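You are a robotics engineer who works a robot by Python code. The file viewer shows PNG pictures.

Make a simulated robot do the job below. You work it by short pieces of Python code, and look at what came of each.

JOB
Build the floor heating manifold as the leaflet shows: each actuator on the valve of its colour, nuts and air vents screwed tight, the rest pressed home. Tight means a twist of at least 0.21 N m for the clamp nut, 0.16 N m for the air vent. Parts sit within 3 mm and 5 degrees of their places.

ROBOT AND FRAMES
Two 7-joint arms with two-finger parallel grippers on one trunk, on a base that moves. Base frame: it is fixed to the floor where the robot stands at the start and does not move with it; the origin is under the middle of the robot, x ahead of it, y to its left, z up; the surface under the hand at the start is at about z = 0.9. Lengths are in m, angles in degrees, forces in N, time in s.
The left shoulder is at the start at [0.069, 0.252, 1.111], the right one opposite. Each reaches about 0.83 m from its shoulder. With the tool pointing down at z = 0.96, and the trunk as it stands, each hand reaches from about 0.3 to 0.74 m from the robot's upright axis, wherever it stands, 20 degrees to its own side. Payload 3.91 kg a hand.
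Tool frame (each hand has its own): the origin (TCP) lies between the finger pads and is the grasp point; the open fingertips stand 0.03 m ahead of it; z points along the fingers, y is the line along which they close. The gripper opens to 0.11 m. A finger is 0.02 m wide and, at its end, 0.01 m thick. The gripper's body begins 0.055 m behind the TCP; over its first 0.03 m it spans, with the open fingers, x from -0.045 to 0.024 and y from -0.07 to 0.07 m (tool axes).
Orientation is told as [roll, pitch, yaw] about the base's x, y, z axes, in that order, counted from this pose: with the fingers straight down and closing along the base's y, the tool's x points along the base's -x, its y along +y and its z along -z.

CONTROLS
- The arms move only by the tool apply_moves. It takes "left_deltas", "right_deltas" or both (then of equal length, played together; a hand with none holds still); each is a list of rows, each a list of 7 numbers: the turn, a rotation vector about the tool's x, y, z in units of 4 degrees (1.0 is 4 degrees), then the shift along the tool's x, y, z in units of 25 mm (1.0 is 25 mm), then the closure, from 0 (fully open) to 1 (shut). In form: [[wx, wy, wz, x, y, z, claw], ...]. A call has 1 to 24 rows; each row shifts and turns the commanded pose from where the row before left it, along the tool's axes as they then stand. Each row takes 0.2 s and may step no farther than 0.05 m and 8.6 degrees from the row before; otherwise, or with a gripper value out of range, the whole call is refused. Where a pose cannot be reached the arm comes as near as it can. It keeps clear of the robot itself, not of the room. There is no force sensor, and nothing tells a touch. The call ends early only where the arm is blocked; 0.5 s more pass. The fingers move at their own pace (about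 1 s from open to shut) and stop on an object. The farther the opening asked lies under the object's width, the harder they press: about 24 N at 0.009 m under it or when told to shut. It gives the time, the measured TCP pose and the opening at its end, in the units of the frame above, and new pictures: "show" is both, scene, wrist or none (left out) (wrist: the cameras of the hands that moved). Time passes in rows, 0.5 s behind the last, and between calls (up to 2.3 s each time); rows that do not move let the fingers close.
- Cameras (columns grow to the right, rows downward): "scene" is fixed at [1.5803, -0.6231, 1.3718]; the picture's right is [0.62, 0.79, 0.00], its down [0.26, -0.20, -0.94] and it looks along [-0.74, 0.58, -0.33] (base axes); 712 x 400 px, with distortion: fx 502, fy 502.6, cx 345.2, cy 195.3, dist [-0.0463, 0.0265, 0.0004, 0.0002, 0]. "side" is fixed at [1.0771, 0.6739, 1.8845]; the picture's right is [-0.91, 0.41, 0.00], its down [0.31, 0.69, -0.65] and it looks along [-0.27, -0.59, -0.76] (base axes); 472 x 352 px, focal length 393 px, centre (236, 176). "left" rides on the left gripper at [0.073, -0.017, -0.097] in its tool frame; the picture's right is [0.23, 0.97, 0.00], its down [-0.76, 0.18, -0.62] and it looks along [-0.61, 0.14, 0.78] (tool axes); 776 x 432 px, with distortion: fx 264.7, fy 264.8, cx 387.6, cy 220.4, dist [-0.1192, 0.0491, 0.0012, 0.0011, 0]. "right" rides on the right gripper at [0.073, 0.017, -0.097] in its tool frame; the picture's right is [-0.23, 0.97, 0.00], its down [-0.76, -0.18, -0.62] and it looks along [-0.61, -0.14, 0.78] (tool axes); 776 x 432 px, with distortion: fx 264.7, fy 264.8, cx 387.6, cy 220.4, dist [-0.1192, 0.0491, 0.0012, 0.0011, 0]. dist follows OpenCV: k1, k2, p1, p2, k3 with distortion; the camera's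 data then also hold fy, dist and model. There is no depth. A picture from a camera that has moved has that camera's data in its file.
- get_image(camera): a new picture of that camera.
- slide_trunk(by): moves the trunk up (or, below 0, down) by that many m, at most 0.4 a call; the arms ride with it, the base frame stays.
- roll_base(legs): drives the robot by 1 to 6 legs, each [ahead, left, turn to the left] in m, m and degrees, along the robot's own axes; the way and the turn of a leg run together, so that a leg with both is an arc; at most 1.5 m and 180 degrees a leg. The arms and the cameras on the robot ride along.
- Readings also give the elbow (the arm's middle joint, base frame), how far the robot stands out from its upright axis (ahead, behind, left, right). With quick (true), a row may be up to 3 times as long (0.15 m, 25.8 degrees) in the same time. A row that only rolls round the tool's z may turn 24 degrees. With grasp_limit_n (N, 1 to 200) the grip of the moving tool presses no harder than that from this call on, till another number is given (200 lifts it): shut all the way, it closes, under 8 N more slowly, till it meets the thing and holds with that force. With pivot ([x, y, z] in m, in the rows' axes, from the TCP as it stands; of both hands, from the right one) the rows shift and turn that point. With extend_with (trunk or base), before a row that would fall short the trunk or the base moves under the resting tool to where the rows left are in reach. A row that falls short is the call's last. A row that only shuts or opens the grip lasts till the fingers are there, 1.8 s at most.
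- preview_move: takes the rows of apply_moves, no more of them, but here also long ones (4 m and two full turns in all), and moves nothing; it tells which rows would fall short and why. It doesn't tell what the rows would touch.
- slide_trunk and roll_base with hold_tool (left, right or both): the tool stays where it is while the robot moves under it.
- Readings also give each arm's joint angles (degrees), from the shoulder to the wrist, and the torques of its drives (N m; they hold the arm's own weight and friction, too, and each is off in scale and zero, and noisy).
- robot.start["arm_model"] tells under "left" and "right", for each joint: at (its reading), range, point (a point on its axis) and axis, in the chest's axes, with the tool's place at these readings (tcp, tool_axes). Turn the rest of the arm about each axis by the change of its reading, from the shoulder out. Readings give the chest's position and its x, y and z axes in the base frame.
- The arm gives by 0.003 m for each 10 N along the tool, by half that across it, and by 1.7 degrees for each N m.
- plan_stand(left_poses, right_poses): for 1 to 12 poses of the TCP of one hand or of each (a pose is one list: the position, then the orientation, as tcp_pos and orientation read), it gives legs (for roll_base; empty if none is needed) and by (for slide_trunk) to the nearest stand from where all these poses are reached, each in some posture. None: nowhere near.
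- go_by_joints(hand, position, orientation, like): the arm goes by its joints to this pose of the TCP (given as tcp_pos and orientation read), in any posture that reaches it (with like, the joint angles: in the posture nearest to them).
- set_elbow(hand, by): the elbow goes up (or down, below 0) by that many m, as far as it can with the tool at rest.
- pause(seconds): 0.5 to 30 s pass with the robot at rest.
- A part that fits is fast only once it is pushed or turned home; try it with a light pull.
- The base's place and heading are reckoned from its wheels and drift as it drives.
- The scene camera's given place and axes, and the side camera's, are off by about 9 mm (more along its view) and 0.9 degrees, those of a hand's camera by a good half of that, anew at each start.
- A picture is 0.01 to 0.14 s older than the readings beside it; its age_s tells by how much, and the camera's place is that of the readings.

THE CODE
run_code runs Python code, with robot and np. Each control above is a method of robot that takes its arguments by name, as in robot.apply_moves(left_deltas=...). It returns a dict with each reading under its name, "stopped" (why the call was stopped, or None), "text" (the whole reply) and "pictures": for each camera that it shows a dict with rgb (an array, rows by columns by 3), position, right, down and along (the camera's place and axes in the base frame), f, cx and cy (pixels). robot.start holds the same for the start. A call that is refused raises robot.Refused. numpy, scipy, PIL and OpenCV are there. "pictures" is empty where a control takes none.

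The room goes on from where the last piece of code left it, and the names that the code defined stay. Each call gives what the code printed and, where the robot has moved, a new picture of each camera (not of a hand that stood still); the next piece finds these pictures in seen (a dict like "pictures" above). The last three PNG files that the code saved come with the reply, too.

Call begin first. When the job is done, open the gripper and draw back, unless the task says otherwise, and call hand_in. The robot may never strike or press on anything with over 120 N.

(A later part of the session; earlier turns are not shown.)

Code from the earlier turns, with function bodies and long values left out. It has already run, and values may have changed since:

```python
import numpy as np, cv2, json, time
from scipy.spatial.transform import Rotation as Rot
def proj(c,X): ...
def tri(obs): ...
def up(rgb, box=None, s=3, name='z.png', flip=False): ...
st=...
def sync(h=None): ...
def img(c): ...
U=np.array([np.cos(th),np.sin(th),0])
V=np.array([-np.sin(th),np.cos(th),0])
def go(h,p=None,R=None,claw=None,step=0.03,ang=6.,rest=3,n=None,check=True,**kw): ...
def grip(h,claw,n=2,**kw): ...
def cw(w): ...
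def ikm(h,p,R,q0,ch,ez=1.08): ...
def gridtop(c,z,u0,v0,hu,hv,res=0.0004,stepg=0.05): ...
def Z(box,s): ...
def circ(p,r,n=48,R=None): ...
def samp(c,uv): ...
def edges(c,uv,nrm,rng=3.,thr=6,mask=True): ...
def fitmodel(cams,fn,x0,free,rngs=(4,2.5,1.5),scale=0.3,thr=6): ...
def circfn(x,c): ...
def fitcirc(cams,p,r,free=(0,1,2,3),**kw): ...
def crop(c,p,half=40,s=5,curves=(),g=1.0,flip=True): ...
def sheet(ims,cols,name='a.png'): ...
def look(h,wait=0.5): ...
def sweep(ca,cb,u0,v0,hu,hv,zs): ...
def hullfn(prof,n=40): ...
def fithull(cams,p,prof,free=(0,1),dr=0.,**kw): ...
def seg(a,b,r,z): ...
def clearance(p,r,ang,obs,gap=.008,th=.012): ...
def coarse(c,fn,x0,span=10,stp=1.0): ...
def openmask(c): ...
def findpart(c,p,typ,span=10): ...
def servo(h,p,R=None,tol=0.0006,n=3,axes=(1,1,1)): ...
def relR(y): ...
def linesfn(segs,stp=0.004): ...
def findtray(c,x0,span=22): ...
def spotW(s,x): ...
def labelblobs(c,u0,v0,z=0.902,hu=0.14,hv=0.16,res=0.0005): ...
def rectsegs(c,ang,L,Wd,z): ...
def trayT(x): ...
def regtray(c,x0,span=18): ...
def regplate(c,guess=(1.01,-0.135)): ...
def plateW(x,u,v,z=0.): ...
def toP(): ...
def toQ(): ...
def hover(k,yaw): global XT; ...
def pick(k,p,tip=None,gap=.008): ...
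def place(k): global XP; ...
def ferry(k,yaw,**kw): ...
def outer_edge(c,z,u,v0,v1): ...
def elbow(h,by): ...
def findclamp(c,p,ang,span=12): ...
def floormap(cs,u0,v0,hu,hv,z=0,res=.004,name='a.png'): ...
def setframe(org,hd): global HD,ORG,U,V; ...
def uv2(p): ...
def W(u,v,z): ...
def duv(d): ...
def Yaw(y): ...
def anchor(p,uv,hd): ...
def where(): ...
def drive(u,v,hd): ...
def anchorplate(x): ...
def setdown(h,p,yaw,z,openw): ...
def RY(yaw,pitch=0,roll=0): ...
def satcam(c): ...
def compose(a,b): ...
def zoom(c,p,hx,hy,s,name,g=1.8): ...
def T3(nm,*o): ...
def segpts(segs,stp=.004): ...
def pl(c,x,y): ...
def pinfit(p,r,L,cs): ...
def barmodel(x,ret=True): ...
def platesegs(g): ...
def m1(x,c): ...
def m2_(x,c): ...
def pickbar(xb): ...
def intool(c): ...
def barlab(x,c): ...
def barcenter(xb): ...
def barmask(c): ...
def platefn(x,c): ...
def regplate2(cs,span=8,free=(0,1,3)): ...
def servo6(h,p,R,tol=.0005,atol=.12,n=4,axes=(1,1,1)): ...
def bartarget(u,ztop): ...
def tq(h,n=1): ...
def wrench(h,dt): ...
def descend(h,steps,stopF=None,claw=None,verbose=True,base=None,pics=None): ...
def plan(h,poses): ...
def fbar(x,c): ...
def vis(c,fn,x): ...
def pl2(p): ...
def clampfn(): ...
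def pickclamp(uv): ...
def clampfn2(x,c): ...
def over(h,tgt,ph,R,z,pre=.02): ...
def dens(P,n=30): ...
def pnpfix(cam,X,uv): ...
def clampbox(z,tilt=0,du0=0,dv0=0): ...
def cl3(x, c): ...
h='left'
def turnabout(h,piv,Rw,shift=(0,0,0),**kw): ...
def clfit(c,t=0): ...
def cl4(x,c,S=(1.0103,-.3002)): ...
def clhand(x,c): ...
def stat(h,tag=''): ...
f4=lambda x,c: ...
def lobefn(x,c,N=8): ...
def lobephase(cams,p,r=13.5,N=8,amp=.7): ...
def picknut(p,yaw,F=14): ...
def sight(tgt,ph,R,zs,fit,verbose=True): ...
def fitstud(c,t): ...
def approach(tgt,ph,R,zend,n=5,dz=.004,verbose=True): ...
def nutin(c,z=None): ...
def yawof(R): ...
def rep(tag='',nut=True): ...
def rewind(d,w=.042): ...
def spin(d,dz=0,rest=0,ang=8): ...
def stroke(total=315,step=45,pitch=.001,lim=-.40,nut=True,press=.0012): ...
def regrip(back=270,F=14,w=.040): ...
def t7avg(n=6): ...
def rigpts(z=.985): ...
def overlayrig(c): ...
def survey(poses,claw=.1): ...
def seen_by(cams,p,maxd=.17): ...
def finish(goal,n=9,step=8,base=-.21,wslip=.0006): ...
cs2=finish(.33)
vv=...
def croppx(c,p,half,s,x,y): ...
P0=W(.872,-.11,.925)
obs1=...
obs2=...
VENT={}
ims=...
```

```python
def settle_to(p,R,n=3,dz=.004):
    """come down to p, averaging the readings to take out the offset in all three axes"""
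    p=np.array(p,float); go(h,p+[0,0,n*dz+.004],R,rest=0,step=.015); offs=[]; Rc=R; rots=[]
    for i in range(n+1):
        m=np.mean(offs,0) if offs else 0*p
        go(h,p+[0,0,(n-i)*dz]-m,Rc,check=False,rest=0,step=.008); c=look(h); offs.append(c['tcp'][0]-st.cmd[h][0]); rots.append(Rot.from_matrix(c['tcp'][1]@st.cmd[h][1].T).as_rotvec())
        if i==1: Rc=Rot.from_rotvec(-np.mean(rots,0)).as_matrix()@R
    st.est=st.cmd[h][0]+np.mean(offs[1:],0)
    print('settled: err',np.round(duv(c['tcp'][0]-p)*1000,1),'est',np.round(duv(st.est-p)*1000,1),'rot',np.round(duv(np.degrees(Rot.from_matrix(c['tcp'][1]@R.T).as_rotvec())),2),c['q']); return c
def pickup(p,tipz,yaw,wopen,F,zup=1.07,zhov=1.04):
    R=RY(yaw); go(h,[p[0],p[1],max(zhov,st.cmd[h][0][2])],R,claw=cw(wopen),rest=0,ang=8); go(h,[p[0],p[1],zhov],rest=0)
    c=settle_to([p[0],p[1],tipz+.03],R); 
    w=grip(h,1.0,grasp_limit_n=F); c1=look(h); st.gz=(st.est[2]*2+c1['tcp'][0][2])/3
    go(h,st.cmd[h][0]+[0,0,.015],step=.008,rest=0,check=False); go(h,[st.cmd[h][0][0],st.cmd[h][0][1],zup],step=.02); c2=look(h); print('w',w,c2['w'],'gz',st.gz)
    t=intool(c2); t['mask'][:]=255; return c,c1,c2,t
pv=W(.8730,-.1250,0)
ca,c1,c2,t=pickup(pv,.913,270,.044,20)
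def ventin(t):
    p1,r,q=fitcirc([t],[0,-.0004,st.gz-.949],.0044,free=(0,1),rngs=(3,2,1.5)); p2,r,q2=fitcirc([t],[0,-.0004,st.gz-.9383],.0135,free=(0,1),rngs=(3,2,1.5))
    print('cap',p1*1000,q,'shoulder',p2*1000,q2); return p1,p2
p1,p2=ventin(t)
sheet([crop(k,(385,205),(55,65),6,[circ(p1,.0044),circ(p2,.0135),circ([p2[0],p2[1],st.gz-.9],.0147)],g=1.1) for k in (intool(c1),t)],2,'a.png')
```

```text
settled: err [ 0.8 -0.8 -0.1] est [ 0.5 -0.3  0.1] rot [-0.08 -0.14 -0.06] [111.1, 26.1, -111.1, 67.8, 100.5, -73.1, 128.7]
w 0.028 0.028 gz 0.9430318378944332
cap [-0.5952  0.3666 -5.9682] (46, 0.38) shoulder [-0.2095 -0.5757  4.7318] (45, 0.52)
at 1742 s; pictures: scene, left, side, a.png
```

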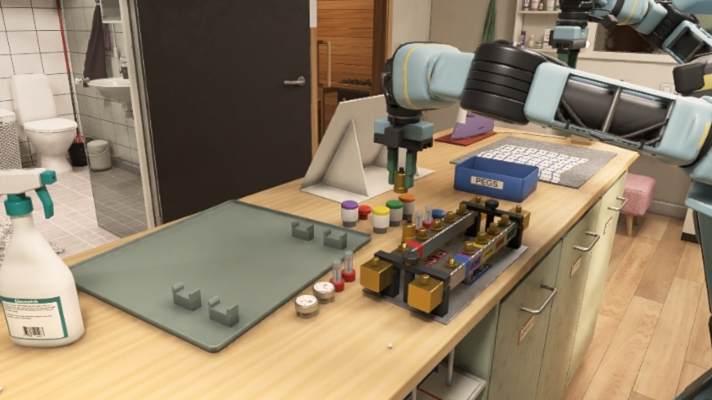

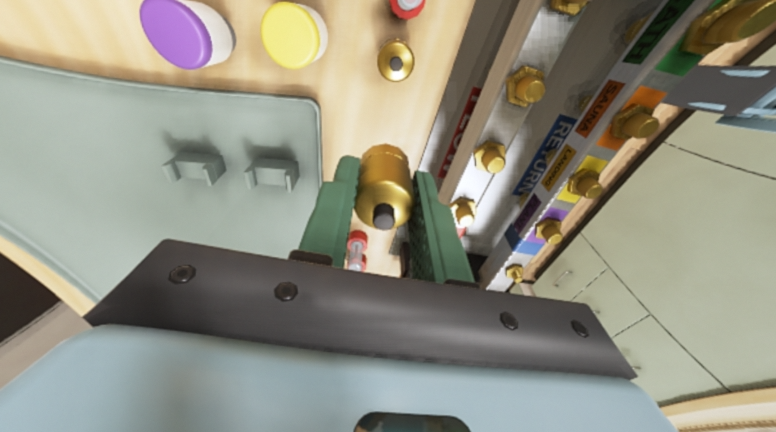

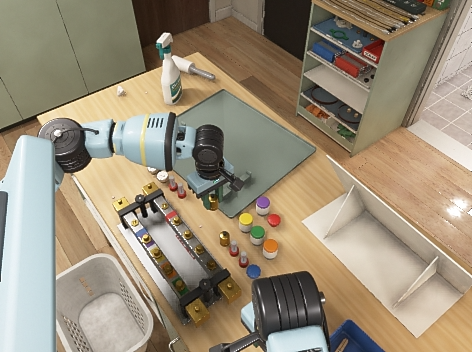

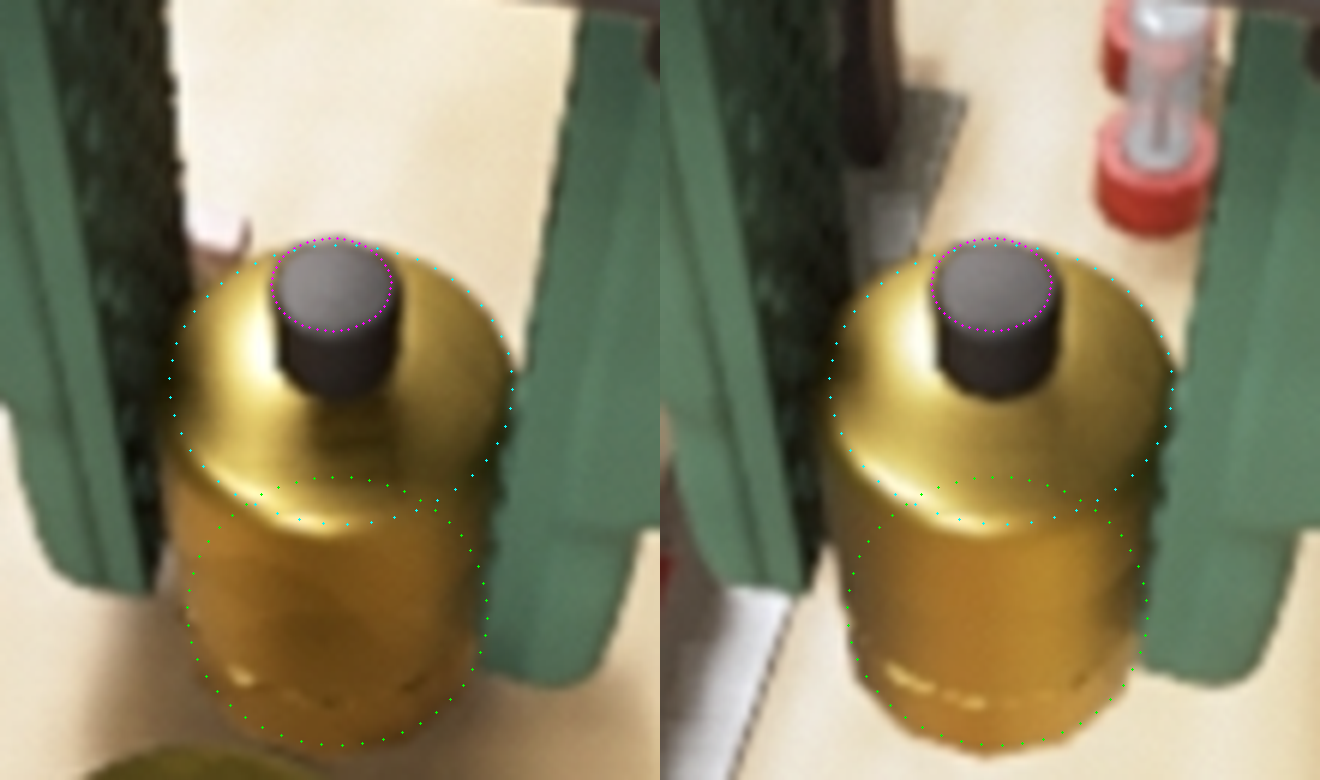

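```python
VR=(1.0583,-.2474); VF=(.9620,-.2469)
def approach(tgt,ph,R,zend,n=5,dz=.004,verbose=True):
    tgt=np.array(tgt,float); ph=np.array(ph,float); p=tgt-R@ph; p[2]=zend+n*dz+.006
    go(h,p,R,rest=0,step=.03,ang=8); offs=[]; rots=[]; Rc=R; T=[]; errs=[]
    for i in range(n+1):
        m=np.mean(offs,0) if offs else np.zeros(3); p=tgt-m-Rc@ph; p[2]=zend+(n-i)*dz-m[2]
        go(h,p,Rc,step=.008,check=False,rest=0); c=look(h); T.append(tq(h))
        hp=c['tcp'][0]+c['tcp'][1]@ph; cp=st.cmd[h][0]+st.cmd[h][1]@ph; offs.append(hp-cp); rots.append(Rot.from_matrix(c['tcp'][1]@st.cmd[h][1].T).as_rotvec()); errs.append(np.round(duv(hp-tgt)[:2]*1000,1))
        if i==1: Rc=Rot.from_rotvec(-np.mean(rots,0)*[1,1,0]).as_matrix()@R
    if verbose: print('approach errs',*errs,'rot',np.round(duv(np.degrees(Rot.from_matrix(c['tcp'][1]@R.T).as_rotvec())),2),c['q'])
    st.t0=np.mean(T[-3:],0); st.e0=np.mean(offs[-3:],0); st.off=np.mean(offs,0); return c
go(h,W(1.0,-.22,1.08),RY(280),rest=0)
c=approach(W(*VR,.982),(.0002,0,.043),RY(295),1.029)
o=descend(h,[.0015]*4+[.001]*10,stopF=4,base=st.t0); c=o[-1][0]
sheet([crop(c,(385,180),(70,70),5,[],g=1.1)],1,'a.png')
```

```text
approach errs [ 1.4 -1.3] [-0.4  0.1] [ 0.3 -0. ] [-0.7  1.3] [-0.7  1.2] [-1.1  1.6] rot [ 0.1  -0.11 -0.24] [128.8, 65.5, -114.7, 117.2, 95.6, -81.5, 163.3]
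cmd 1027.8 z 1027.8 uv [  48.5 -111.4] defl [0.7 0.  0.3] F [ 0.1  0.  -1. ] t7 -0.17 w 0.0279
cmd 1026.3 z 1025.5 uv [  47.9 -110.6] defl [ 0.1  0.9 -0.5] F [-0.1 -0.   0.3] t7 -0.18 w 0.0279
cmd 1024.8 z 1025.4 uv [  47.9 -110.7] defl [0.1 0.8 0.9] F [ 0.7 -0.6  3.2] t7 -0.15 w 0.0279
cmd 1023.3 z 1025.8 uv [  48.6 -110.8] defl [0.8 0.6 2.8] F [-0.2  0.7  7.5] t7 -0.19 w 0.0279
at 1755 s; pictures: scene, left, side, a.png
```

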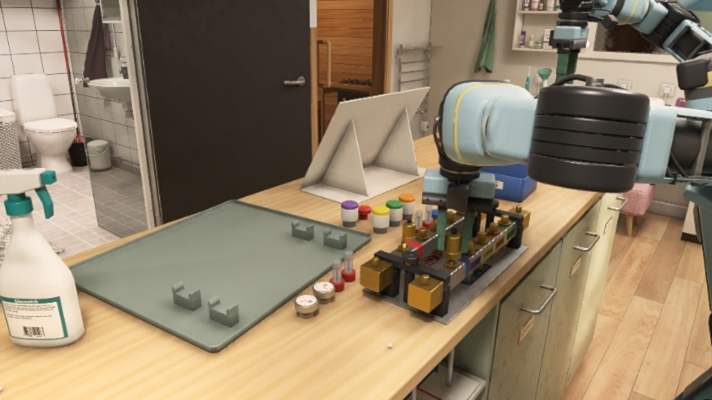

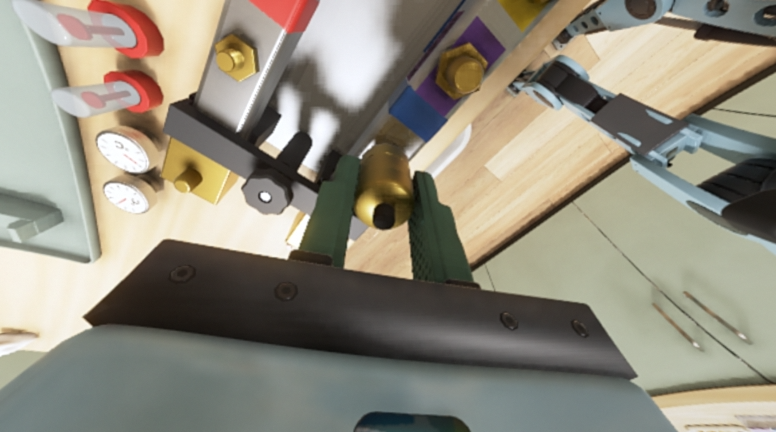

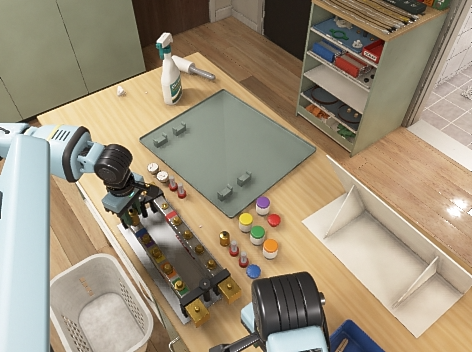

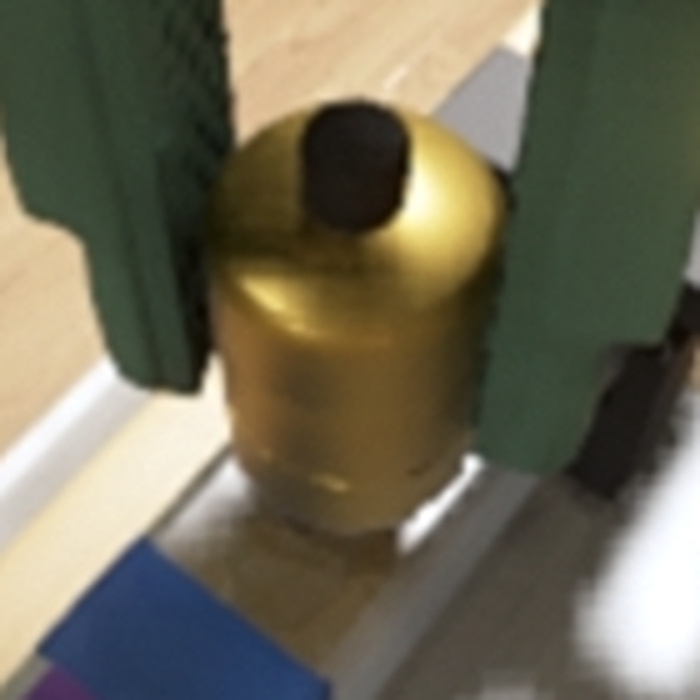

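```python
go(h,st.cmd[h][0]+[0,0,.004],check=False,rest=0); go(h,st.cmd[h][0]-V*.0016,check=False,rest=0)
o=descend(h,[.001]*14,stopF=4,base=st.t0); c=o[-1][0]
```

```text
cmd 1026.3 z 1024.9 uv [  48.9 -113.2] defl [ 1.1 -0.1 -1. ] F [0.2 0.2 0.4] t7 -0.20 w 0.0279
cmd 1025.3 z 1025.7 uv [  48.9 -112.5] defl [1.  0.5 0.7] F [ 0.3 -0.   0.3] t7 -0.22 w 0.0279
cmd 1024.3 z 1025.5 uv [  48.3 -113.3] defl [ 0.5 -0.3  1.5] F [ 0.7 -1.6  3.3] t7 -0.09 w 0.0279
cmd 1023.3 z 1021.8 uv [  48.7 -113.5] defl [ 0.9 -0.5 -1.2] F [ 1.1 -3.2  0.3] t7 -0.17 w 0.0279
cmd 1022.3 z 1021.5 uv [  49.1 -113.2] defl [ 1.3 -0.2 -0.5] F [ 1.5 -3.9  2.4] t7 -0.18 w 0.0279
cmd 1021.3 z 1021.6 uv [  49. -113.] defl [1.2 0.  0.6] F [ 0.2 -4.6  4.5] t7 -0.11 w 0.0279
at 1761 s; pictures: scene, left, side
```

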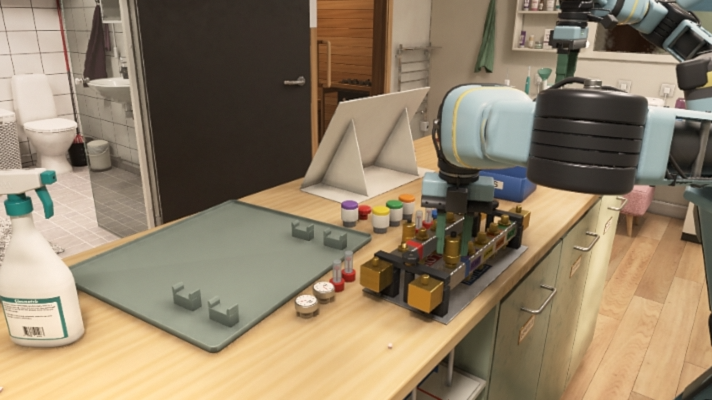

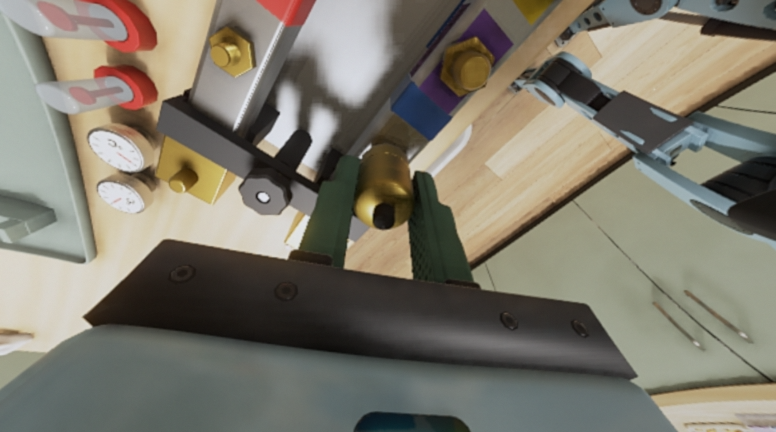

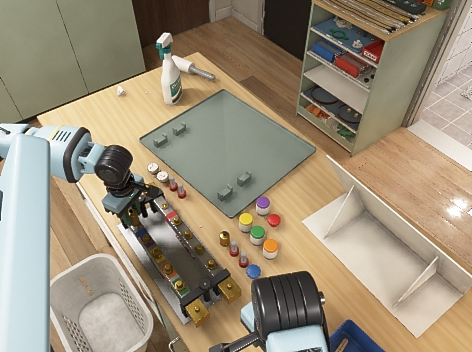

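```python
go(h,st.cmd[h][0]-V*.0008+U*.0002+[0,0,.0005],check=False,rest=0)
o=descend(h,[0]+[.001]*8,stopF=5,base=st.t0); c=o[-1][0]
```

```text
cmd 1021.8 z 1021.4 uv [  49.1 -113.1] defl [ 1.1  0.8 -0.1] F [ 1.4 -2.5  2.2] t7 -0.19 w 0.0279
cmd 1020.8 z 1021.5 uv [  49.1 -113. ] defl [1.1 0.8 1. ] F [ 2.  -3.3  4.4] t7 -0.15 w 0.0279
cmd 1019.8 z 1021.5 uv [  49.1 -113.1] defl [1.1 0.8 2. ] F [ 1.9 -3.6  6. ] t7 -0.19 w 0.0279
at 1764 s; pictures: scene, side
```

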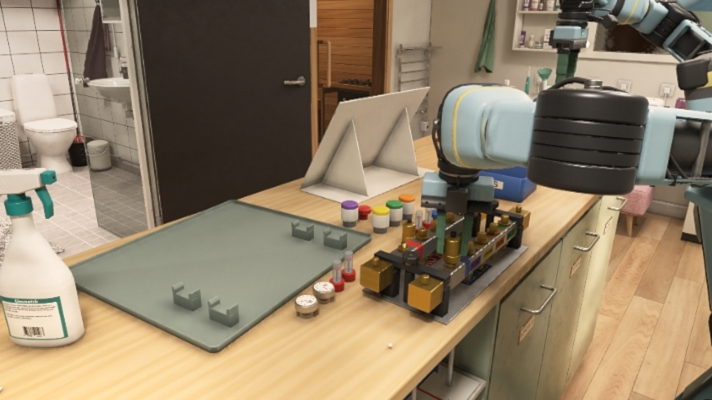

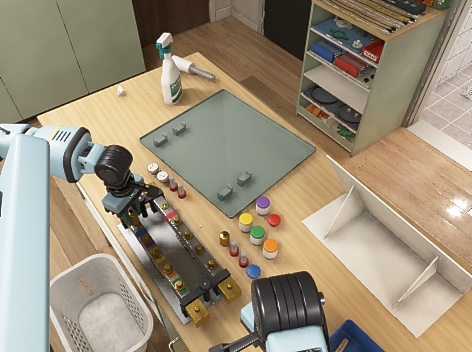

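```python
go(h,st.cmd[h][0]-V*.0004+U*.0003+[0,0,.0005],check=False,rest=0)
LOG=[]
tight=stroke(315,45,pitch=.00125,press=0,lim=-.33,nut=False)
go(h,st.cmd[h][0]+[0,0,.003],check=False,rest=0); rep('pull',nut=False); go(h,st.cmd[h][0]+[0,0,.0015],check=False,rest=0); rep('pull',nut=False); go(h,st.cmd[h][0]-[0,0,.0025],check=False,rest=0); c=rep('back',nut=False)[0]
```

```text
yaw 250.0 q7 118.4 cmd 1020.2 z 1021.4 defl [0.6 1.  1.2] rot [ 0.14 -0.2  -0.03] F [-1.9 -2.5  3.7] t7 -0.13 -0.18 w 0.0279 
 yaw 205.0 q7 73.1 cmd 1020.0 z 1021.3 defl [0.7 0.7 1.3] rot [ 0.1  -0.13 -0.37] F [-3.3 -0.8  3. ] t7 -0.23 -0.20 w 0.0279 
 yaw 160.0 q7 28.0 cmd 1019.9 z 1020.8 defl [0.2 1.2 0.9] rot [ 0.11  0.03 -0.48] F [-1.7  0.6  6.2] t7 -0.23 -0.23 w 0.0279 
 yaw 115.0 q7 -16.7 cmd 1019.7 z 1020.1 defl [0.4 1.6 0.3] rot [ 0.25 -0.11 -0.34] F [-2.9  0.4  1.4] t7 -0.21 -0.23 w 0.0279 
 yaw 70.0 q7 -61.7 cmd 1019.6 z 1020.6 defl [0.6 1.8 1. ] rot [ 0.21 -0.15 -0.4 ] F [0.1 3.2 1.6] t7 -0.23 -0.16 w 0.0279 
 yaw 25.0 q7 -106.3 cmd 1019.4 z 1020.0 defl [0.4 2.1 0.6] rot [ 0.09 -0.08 -0.08] F [-0.5 -0.3  1.9] t7 -0.19 -0.14 w 0.0279 
 yaw 340.0 q7 -151.8 cmd 1019.3 z 1019.6 defl [1.5 1.6 0.3] rot [ 0.17 -0.16 -0.35] F [-0.   3.3  2.8] t7 -0.19 -0.22 w 0.0279 
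pull yaw 340.0 q7 -151.8 cmd 1022.3 z 1019.6 defl [ 1.6  1.6 -2.7] rot [ 0.14 -0.23 -0.35] F [ 0.3  3.1 -3.5] t7 -0.13 -0.16 w 0.0279 
pull yaw 340.0 q7 -151.6 cmd 1023.8 z 1019.4 defl [ 1.4  1.6 -4.4] rot [ 0.13 -0.24 -0.35] F [-1.5  2.5 -9.8] t7 -0.12 -0.17 w 0.0279 
back yaw 340.0 q7 -151.5 cmd 1021.3 z 1019.4 defl [ 1.4  1.6 -1.8] rot [ 0.14 -0.23 -0.22] F [-0.4  1.9 -7.8] t7 -0.16 -0.06 w 0.0279
at 1782 s; pictures: scene, left, side
```

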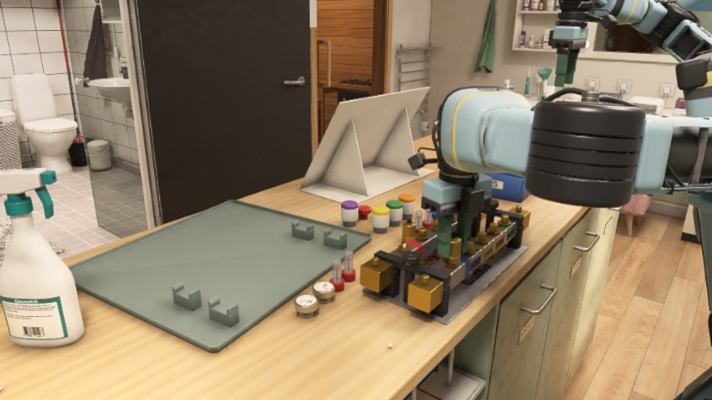

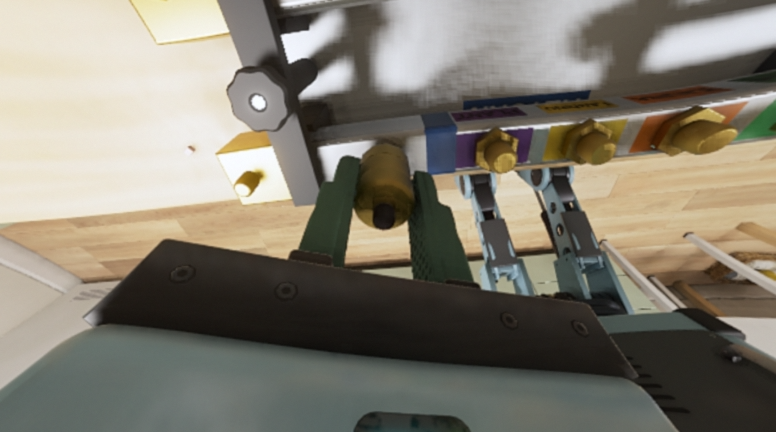

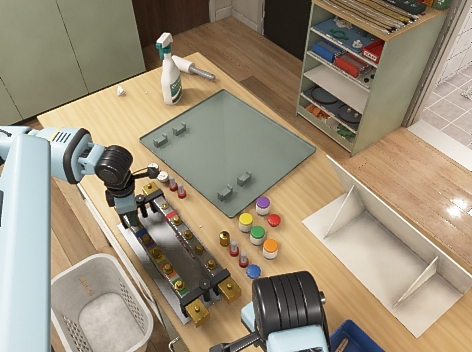

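```python
go(h,st.cmd[h][0]-[0,0,.0015],check=False,rest=0)
def rep(tag='',nut=False):
    t1=st.r[h+'_joint torques'][6]; c=look(h); t=tq(h); F=wrench(h,t-st.t0); rv=duv(np.degrees(Rot.from_matrix(c['tcp'][1]@st.cmd[h][1].T).as_rotvec()))
    print(tag,'yaw %.0f'%yawof(st.cmd[h][1]),'z %.1f'%(c['tcp'][0][2]*1000),'F',np.round(F,1),'t7 %.2f %.2f'%(t1,t[6]),'w',c['w'])
    return c,F,(2*t1+t[6])/3,rv
tot=315
for k in range(5):
    grip(h,cw(.042)); spin(-315,ang=22.5,rest=1); go(h,st.cmd[h][0]-[0,0,.0008],check=False,rest=1); grip(h,1.0,grasp_limit_n=18); rep('gripped'); n0=len(LOG)
    tight=stroke(315,35,pitch=.0015,press=.0005,lim=-.30,nut=False); tot+=35*(len(LOG)-n0); print('total',tot)
    if tight: break
```

```text
gripped yaw 295 z 1019.5 F [0.1 0.1 0.6] t7 -0.16 -0.14 w 0.0282
 yaw 260 z 1019.2 F [-2.9 -1.   0.7] t7 -0.21 -0.14 w 0.0282
 yaw 225 z 1019.0 F [-4.3  0.6  0.4] t7 -0.23 -0.27 w 0.0282
 yaw 190 z 1018.8 F [-3.1  4.   3.3] t7 -0.28 -0.20 w 0.0282
 yaw 155 z 1018.8 F [-6.   2.6  0.4] t7 -0.27 -0.16 w 0.0282
 yaw 120 z 1018.6 F [-2.3  2.9 -0.1] t7 -0.26 -0.17 w 0.0282
 yaw 85 z 1018.5 F [-0.8  4.6 -0.6] t7 -0.24 -0.20 w 0.0282
 yaw 50 z 1018.0 F [ 0.2  4.4 -1.1] t7 -0.25 -0.28 w 0.0282
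 yaw 15 z 1017.8 F [ 2.1  2.4 -1.1] t7 -0.23 -0.16 w 0.0282
 yaw 340 z 1017.5 F [ 3.4  1.3 -1. ] t7 -0.27 -0.23 w 0.0282
total 630
gripped yaw 295 z 1017.4 F [0.2 0.3 1.3] t7 -0.21 -0.12 w 0.0278
 yaw 260 z 1017.9 F [-1.9  2.1  0.4] t7 -0.22 -0.22 w 0.0278
 yaw 225 z 1018.1 F [-4.3  1.5 -0.8] t7 -0.22 -0.16 w 0.0278
 yaw 190 z 1017.3 F [-2.   2.2  0.8] t7 -0.19 -0.18 w 0.0278
 yaw 155 z 1017.9 F [-2.1  2.7  0.7] t7 -0.17 -0.18 w 0.0278
 yaw 120 z 1018.1 F [-2.7  6.4 -2.8] t7 -0.19 -0.23 w 0.0278
 yaw 85 z 1017.3 F [-1.9  3.4 -1.2] t7 -0.15 -0.16 w 0.0278
 yaw 50 z 1017.3 F [ 0.2  0.7 -4.9] t7 -0.26 -0.16 w 0.0278
 yaw 15 z 1017.4 F [ 2.7  2.3 -3.7] t7 -0.16 -0.29 w 0.0278
 yaw 340 z 1016.4 F [ 1.3  1.4 -8.5] t7 -0.07 -0.21 w 0.0278
total 945
gripped yaw 295 z 1017.9 F [ 0.5 -0.3  1.8] t7 -0.15 -0.19 w 0.0279
 yaw 260 z 1017.5 F [-0.3 -0.1  2.3] t7 -0.23 -0.21 w 0.0279
 yaw 225 z 1017.6 F [-3.9 -0.2  3.8] t7 -0.26 -0.17 w 0.0282
 yaw 190 z 1017.5 F [-2.8  1.6  1.4] t7 -0.24 -0.17 w 0.0279
 yaw 155 z 1016.6 F [-2.   2.3  1. ] t7 -0.20 -0.23 w 0.0279
 yaw 120 z 1016.9 F [-2.4  2.3  1.6] t7 -0.26 -0.24 w 0.0279
 yaw 85 z 1016.3 F [-2.7  3.   0.7] t7 -0.21 -0.18 w 0.028
 yaw 50 z 1015.8 F [-2.3  2.5 -1.5] t7 -0.18 -0.21 w 0.028
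 yaw 15 z 1016.1 F [1.1 2.4 0.3] t7 -0.20 -0.14 w 0.028
 yaw 340 z 1016.4 F [ 0.9  1.1 -5.2] t7 -0.10 -0.19 w 0.0283
total 1260
gripped yaw 295 z 1016.1 F [ 0.1 -0.1  2.3] t7 -0.17 -0.17 w 0.0279
 yaw 260 z 1016.5 F [ 0.4 -0.3  3.3] t7 -0.23 -0.16 w 0.0279
 yaw 225 z 1016.1 F [-2.6 -1.8  1.7] t7 -0.25 -0.22 w 0.0279
 yaw 190 z 1016.6 F [-3.5  0.2  1.4] t7 -0.17 -0.18 w 0.0279
 yaw 155 z 1016.4 F [-2.6 -1.8  1.7] t7 -0.12 -0.25 w 0.0279
 yaw 120 z 1015.7 F [-0.8  2.1 -2.1] t7 -0.31 -0.35 w 0.0279
resistance
total 1435
at 1876 s; pictures: scene, left, side
```

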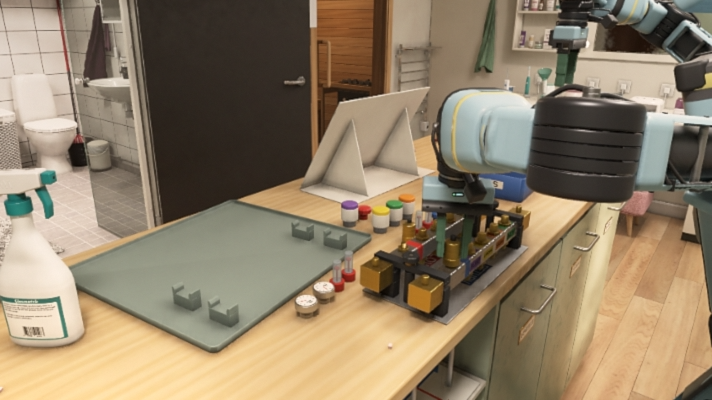

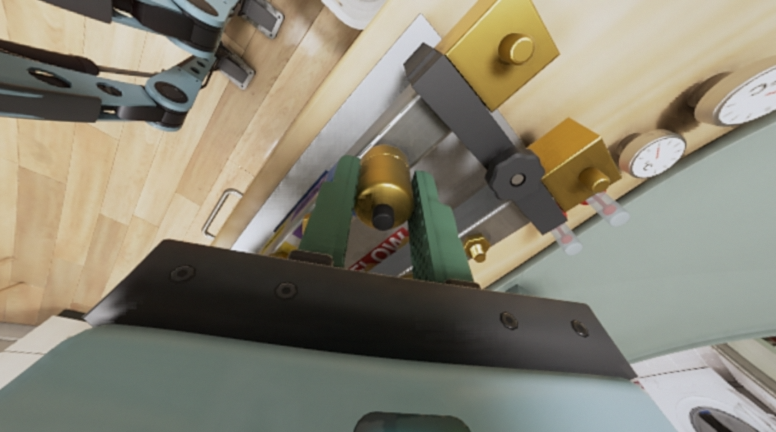

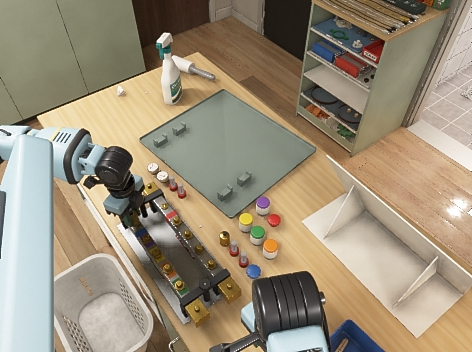

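```python
cs2=finish(.24,n=10,wslip=.002)
sheet([crop(c,(385,165),(32,28),6,[],g=1.3) for c in cs2],4,'a.png')
```

```text
112.4 -19.1 twist 0.15 then 0.25 0.0279
104.0 -27.3 twist 0.18 then 0.12 0.0278
96.4 -35.0 twist 0.24 then 0.18 0.0278
88.1 -43.3 twist 0.24 then 0.12 0.0276
at 1881 s; pictures: scene, left, side, a.png
```

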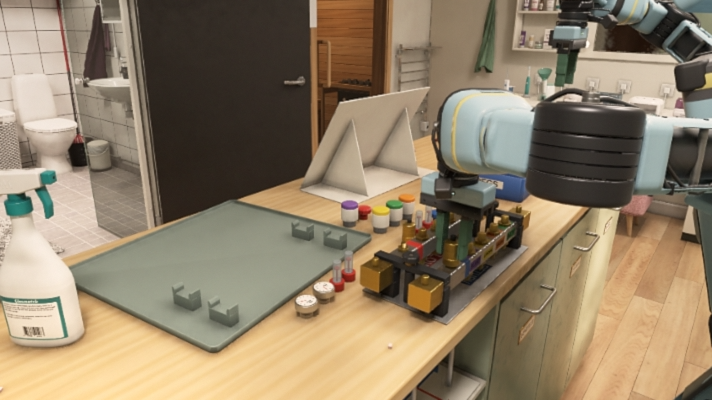

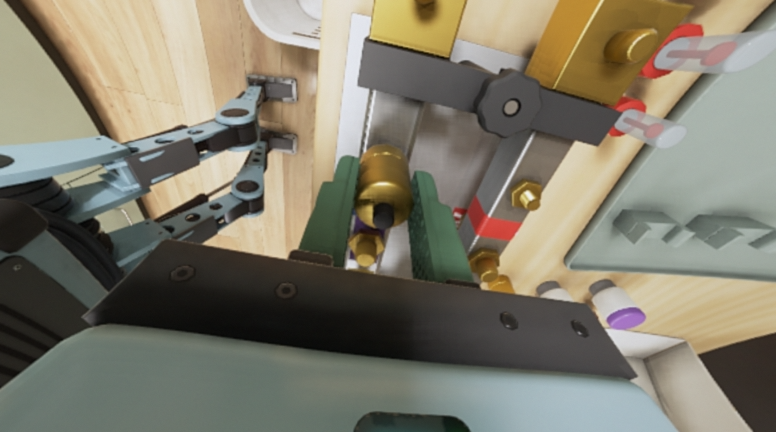

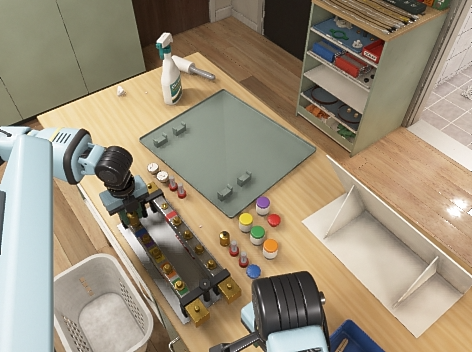

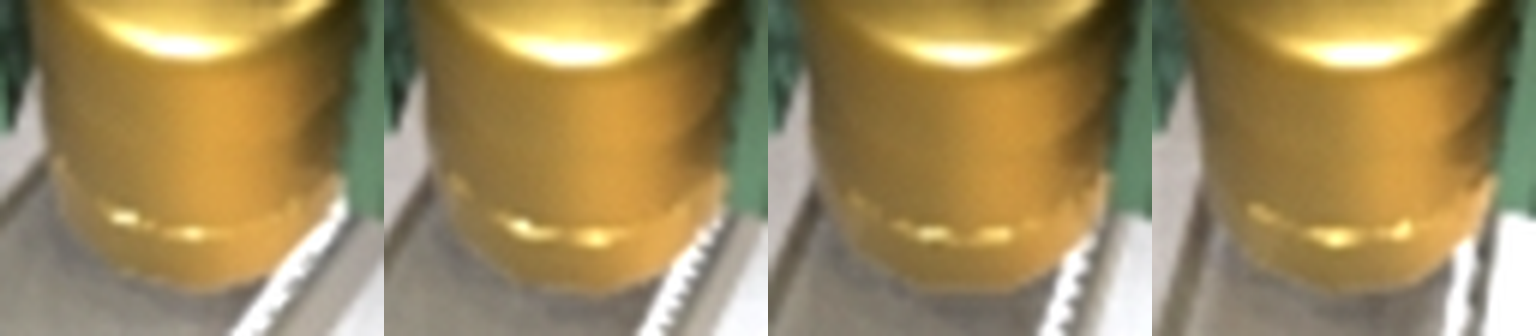

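```python
grip(h,1.0,n=3,grasp_limit_n=200); c=look(h); print(c['w'])
cs2=[c]+finish(.30,n=7,wslip=.002)
sheet([crop(c,(385,165),(32,28),6,[],g=1.3) for c in cs2],4,'a.png')
```

```text
0.0275
80.3 -51.3 twist 0.26 then 0.27 0.0274
72.4 -59.1 twist 0.35 then 0.25 0.0278
64.5 -66.8 twist 0.23 then 0.26 0.0278
56.5 -75.0 twist 0.30 then 0.30 0.0278
at 1887 s; pictures: scene, left, side, a.png
```

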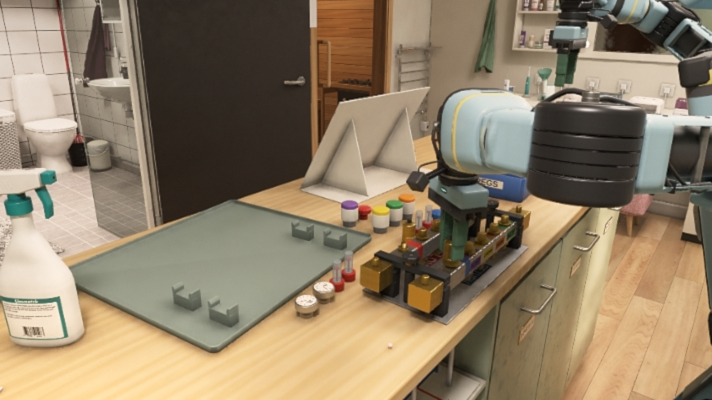

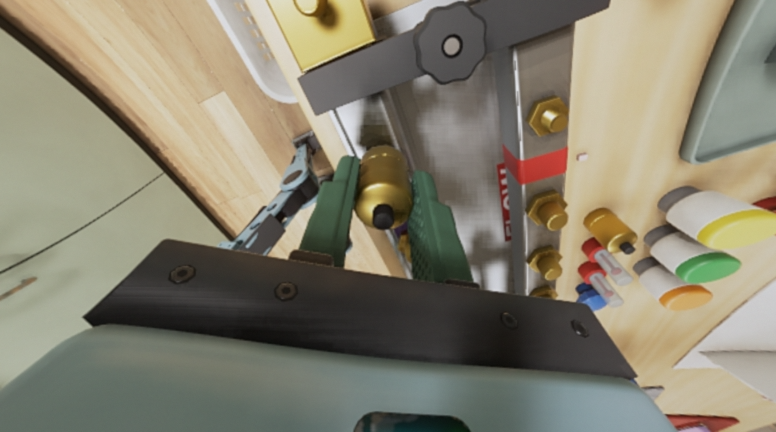

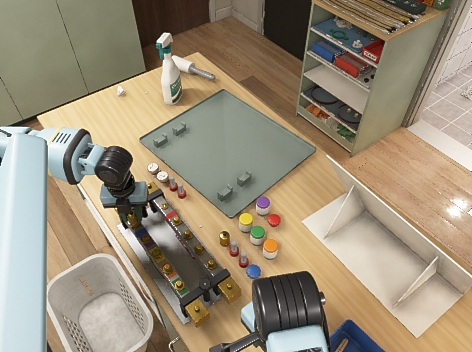

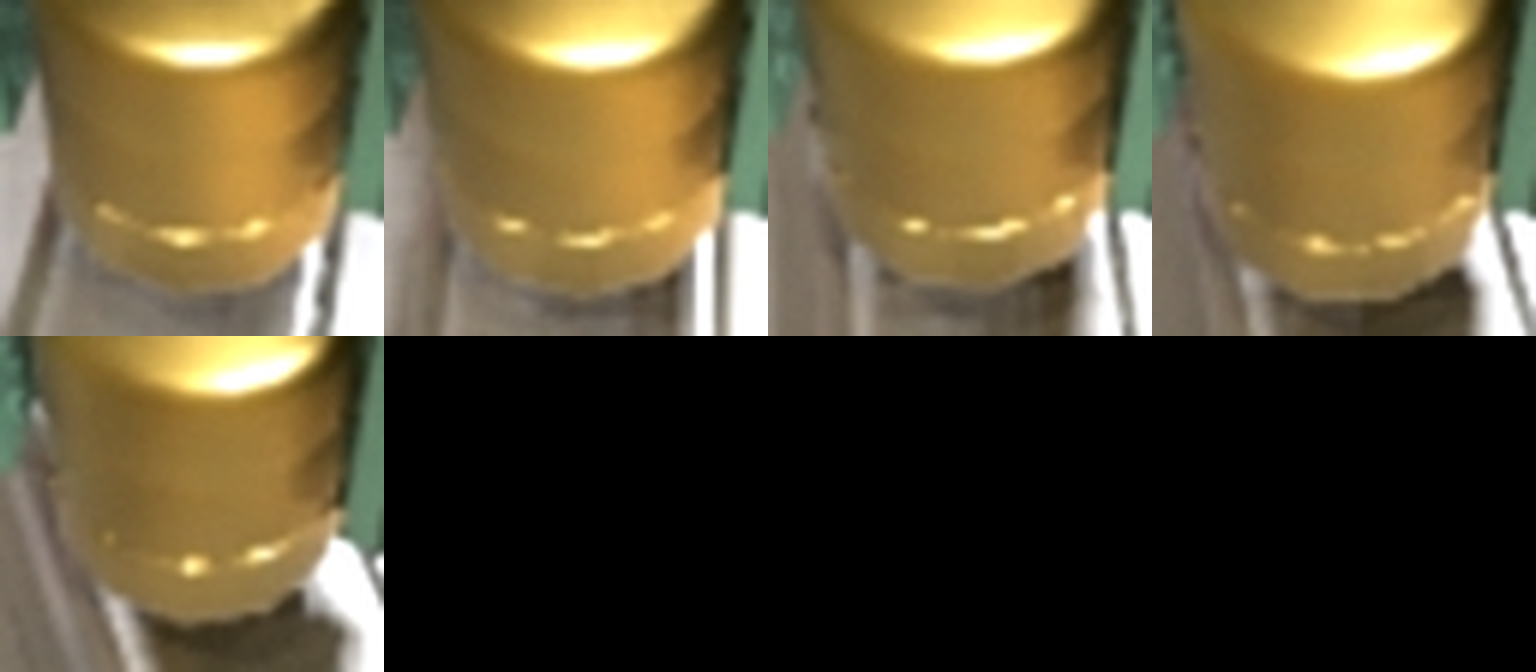

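```python
grip(h,cw(.05)); go(h,st.cmd[h][0]+[0,0,.055],check=False,step=.012); spin(-124,ang=22,rest=2); sync(h); print(yawof(st.cmd[h][1]))
sv2=survey([(1.01,-.247,1.075,180),(.94,-.247,1.06,180),(.98,-.26,1.075,100),(1.0,-.25,1.075,265)],claw=.1)
go(h,W(.99,-.19,1.065),RY(270),rest=1); sv2.append(openmask(look(h)))
sc=img('scene')
sheet([crop(c,W(1.01,-.247,.99),(130,80),3,[]) for c in sv2],2,'a.png'); up(sc['rgb'],(385,215,485,300),10,'b.png')
```

```text
179.58171237462773
at 1905 s; pictures: scene, left, side, a.png, b.png
```

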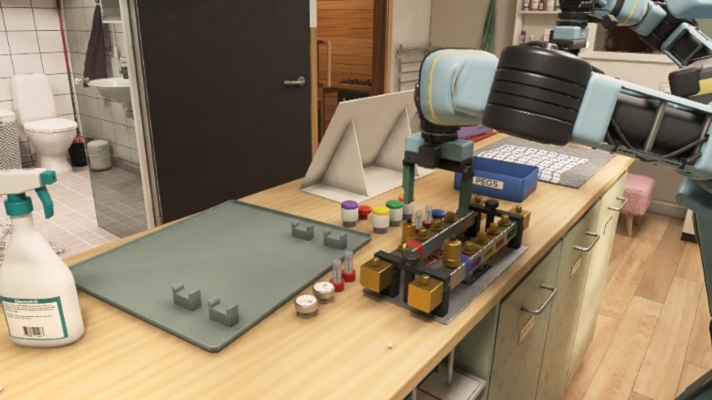

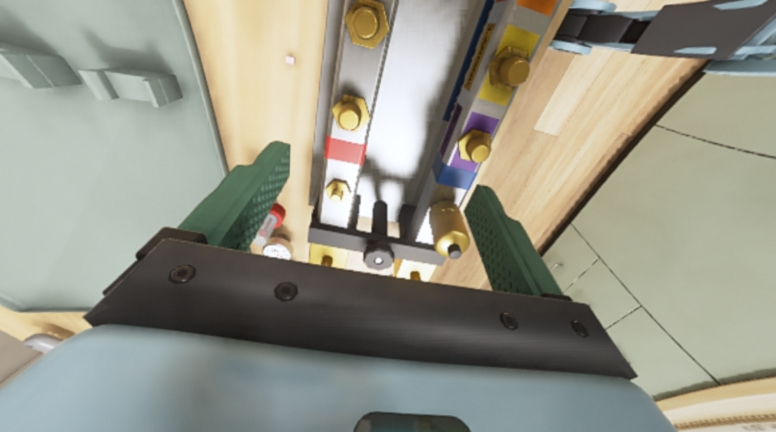

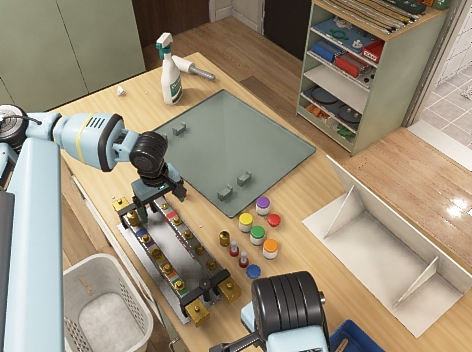

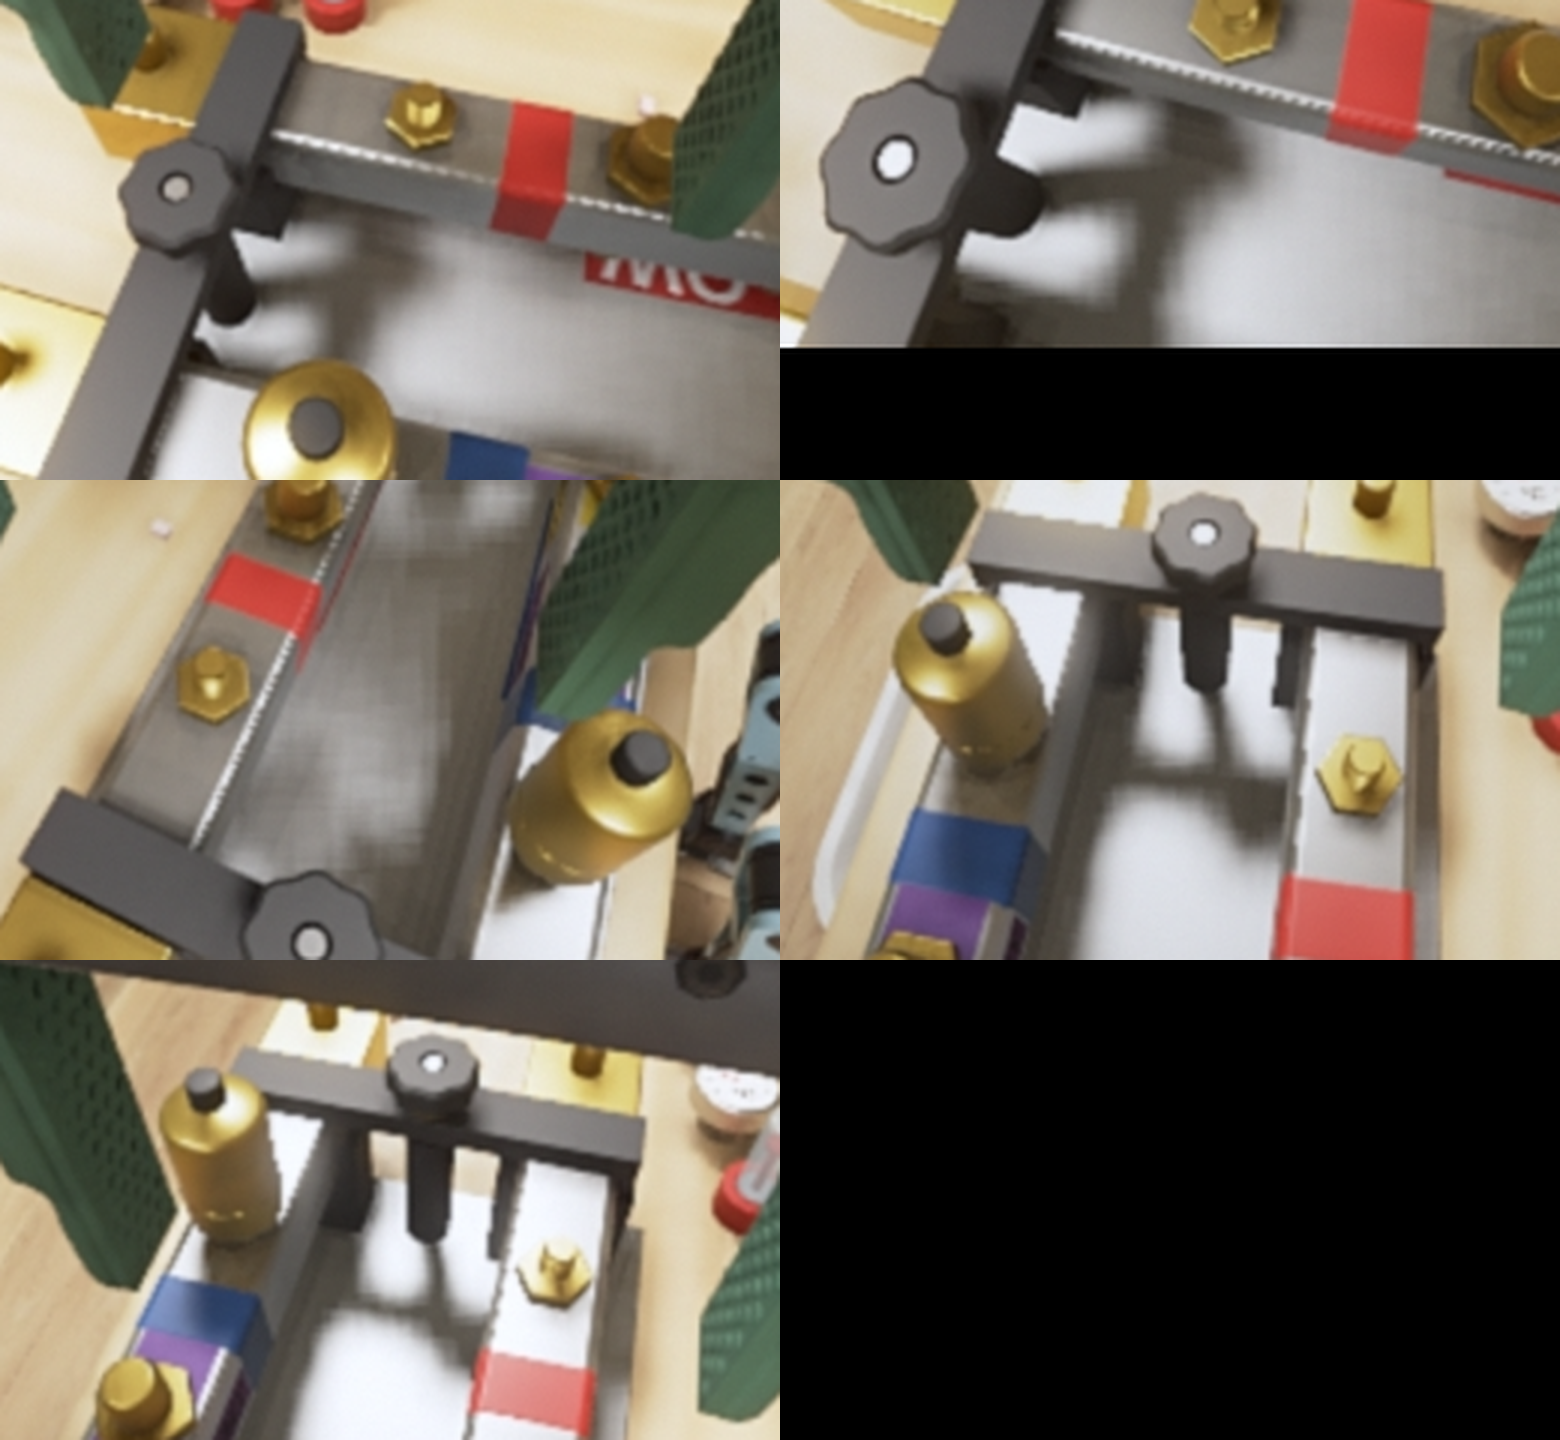

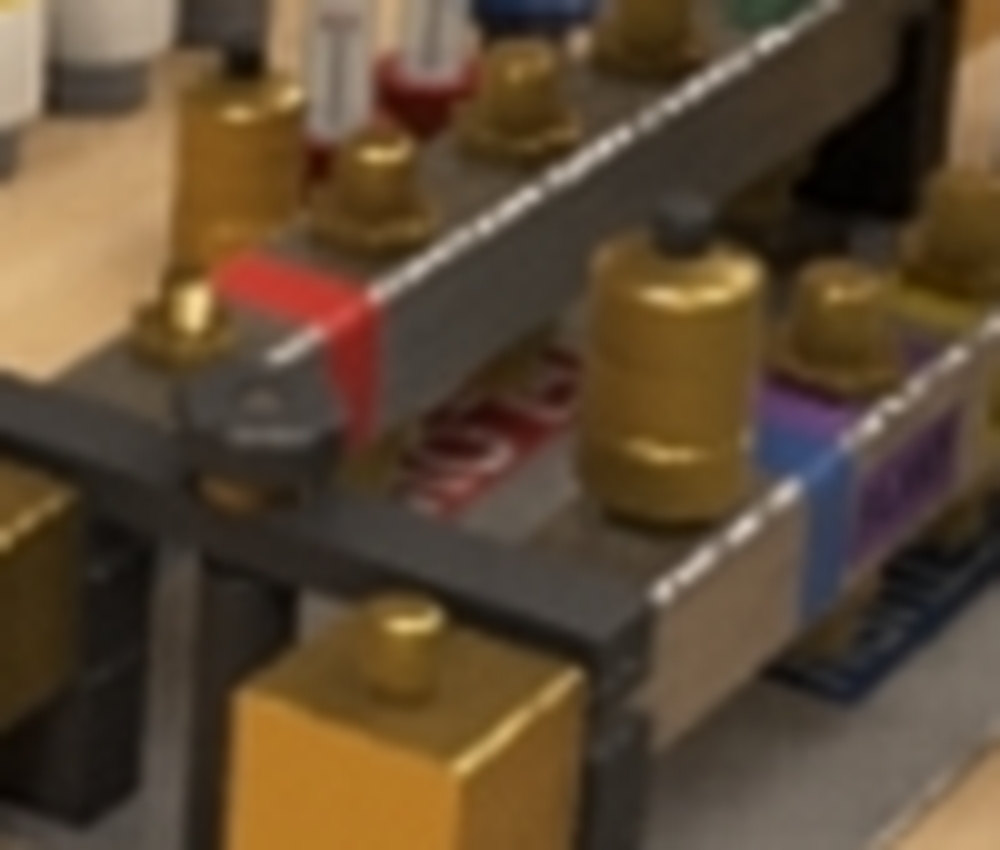

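```python
P0=W(1.01,-.247,.99); cp=lambda i,x,y:(sv2[i],croppx(sv2[i],P0,(130,80),3,x-780*(i%2),y-480*(i//2)))
X,e=tri([cp(0,316,427),cp(2,642,753),cp(3,941,622),cp(4,203,1081)]); print('cap',duv(X-W(0,0,0)),e)
ps,rs,q=fitcirc([sv2[i] for i in (0,2,3,4)],X-[0,0,.0107],.0135,free=(0,1,2),rngs=(3,2,1.5)); print('shoulder',duv(ps-W(0,0,0)),q)
def hexfn(x,c):
    a=np.radians(x[4]+HD+np.arange(7)*60); P=x[:3]/1000+x[3]/1000*np.stack([np.cos(a),np.sin(a),0*a],1)
    X=np.vstack([np.linspace(P[i],P[i+1],10)[1:-1] for i in range(6)]); T=np.vstack([np.tile((P[i+1]-P[i])/np.linalg.norm(P[i+1]-P[i]),(8,1)) for i in range(6)]); return X,T
for z0 in (970,973):
    x,q=fitmodel(sv2,hexfn,np.r_[W(*VF,z0/1000)*1000,11,0],(0,1,2,3),rngs=(3,2,1.5)); print('hex',duv(x[:3]/1000-W(0,0,0)),x[3:],q)
pf,rf,q=fitcirc(sv2,W(*VF,.982),.004,rngs=(2,1.5)); print('stud',duv(pf-W(0,0,0)),rf,q)
sheet([crop(c,W(*VF,.975),26,6,[hexfn(x,c)[0],circ(pf,rf)]) for c in sv2],5,'a.png')
```

```text
cap [ 1.0591 -0.2482  1.021 ] [array([0.2, 0.7]), array([-0.3,  0. ]), array([0.1, 0.5]), array([ 0.2, -0.6])]
shoulder [ 1.0587 -0.2481  1.0117] (162, 0.53)
hex [ 0.9623 -0.2471  0.9697] [11.423  0.   ] (228, 0.43)
hex [ 0.9626 -0.2473  0.9703] [11.2946  0.    ] (226, 0.31)
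stud [ 0.9625 -0.2472  0.9815] 0.00429849761840801 (232, 0.49)
at 1905 s; pictures: a.png
```

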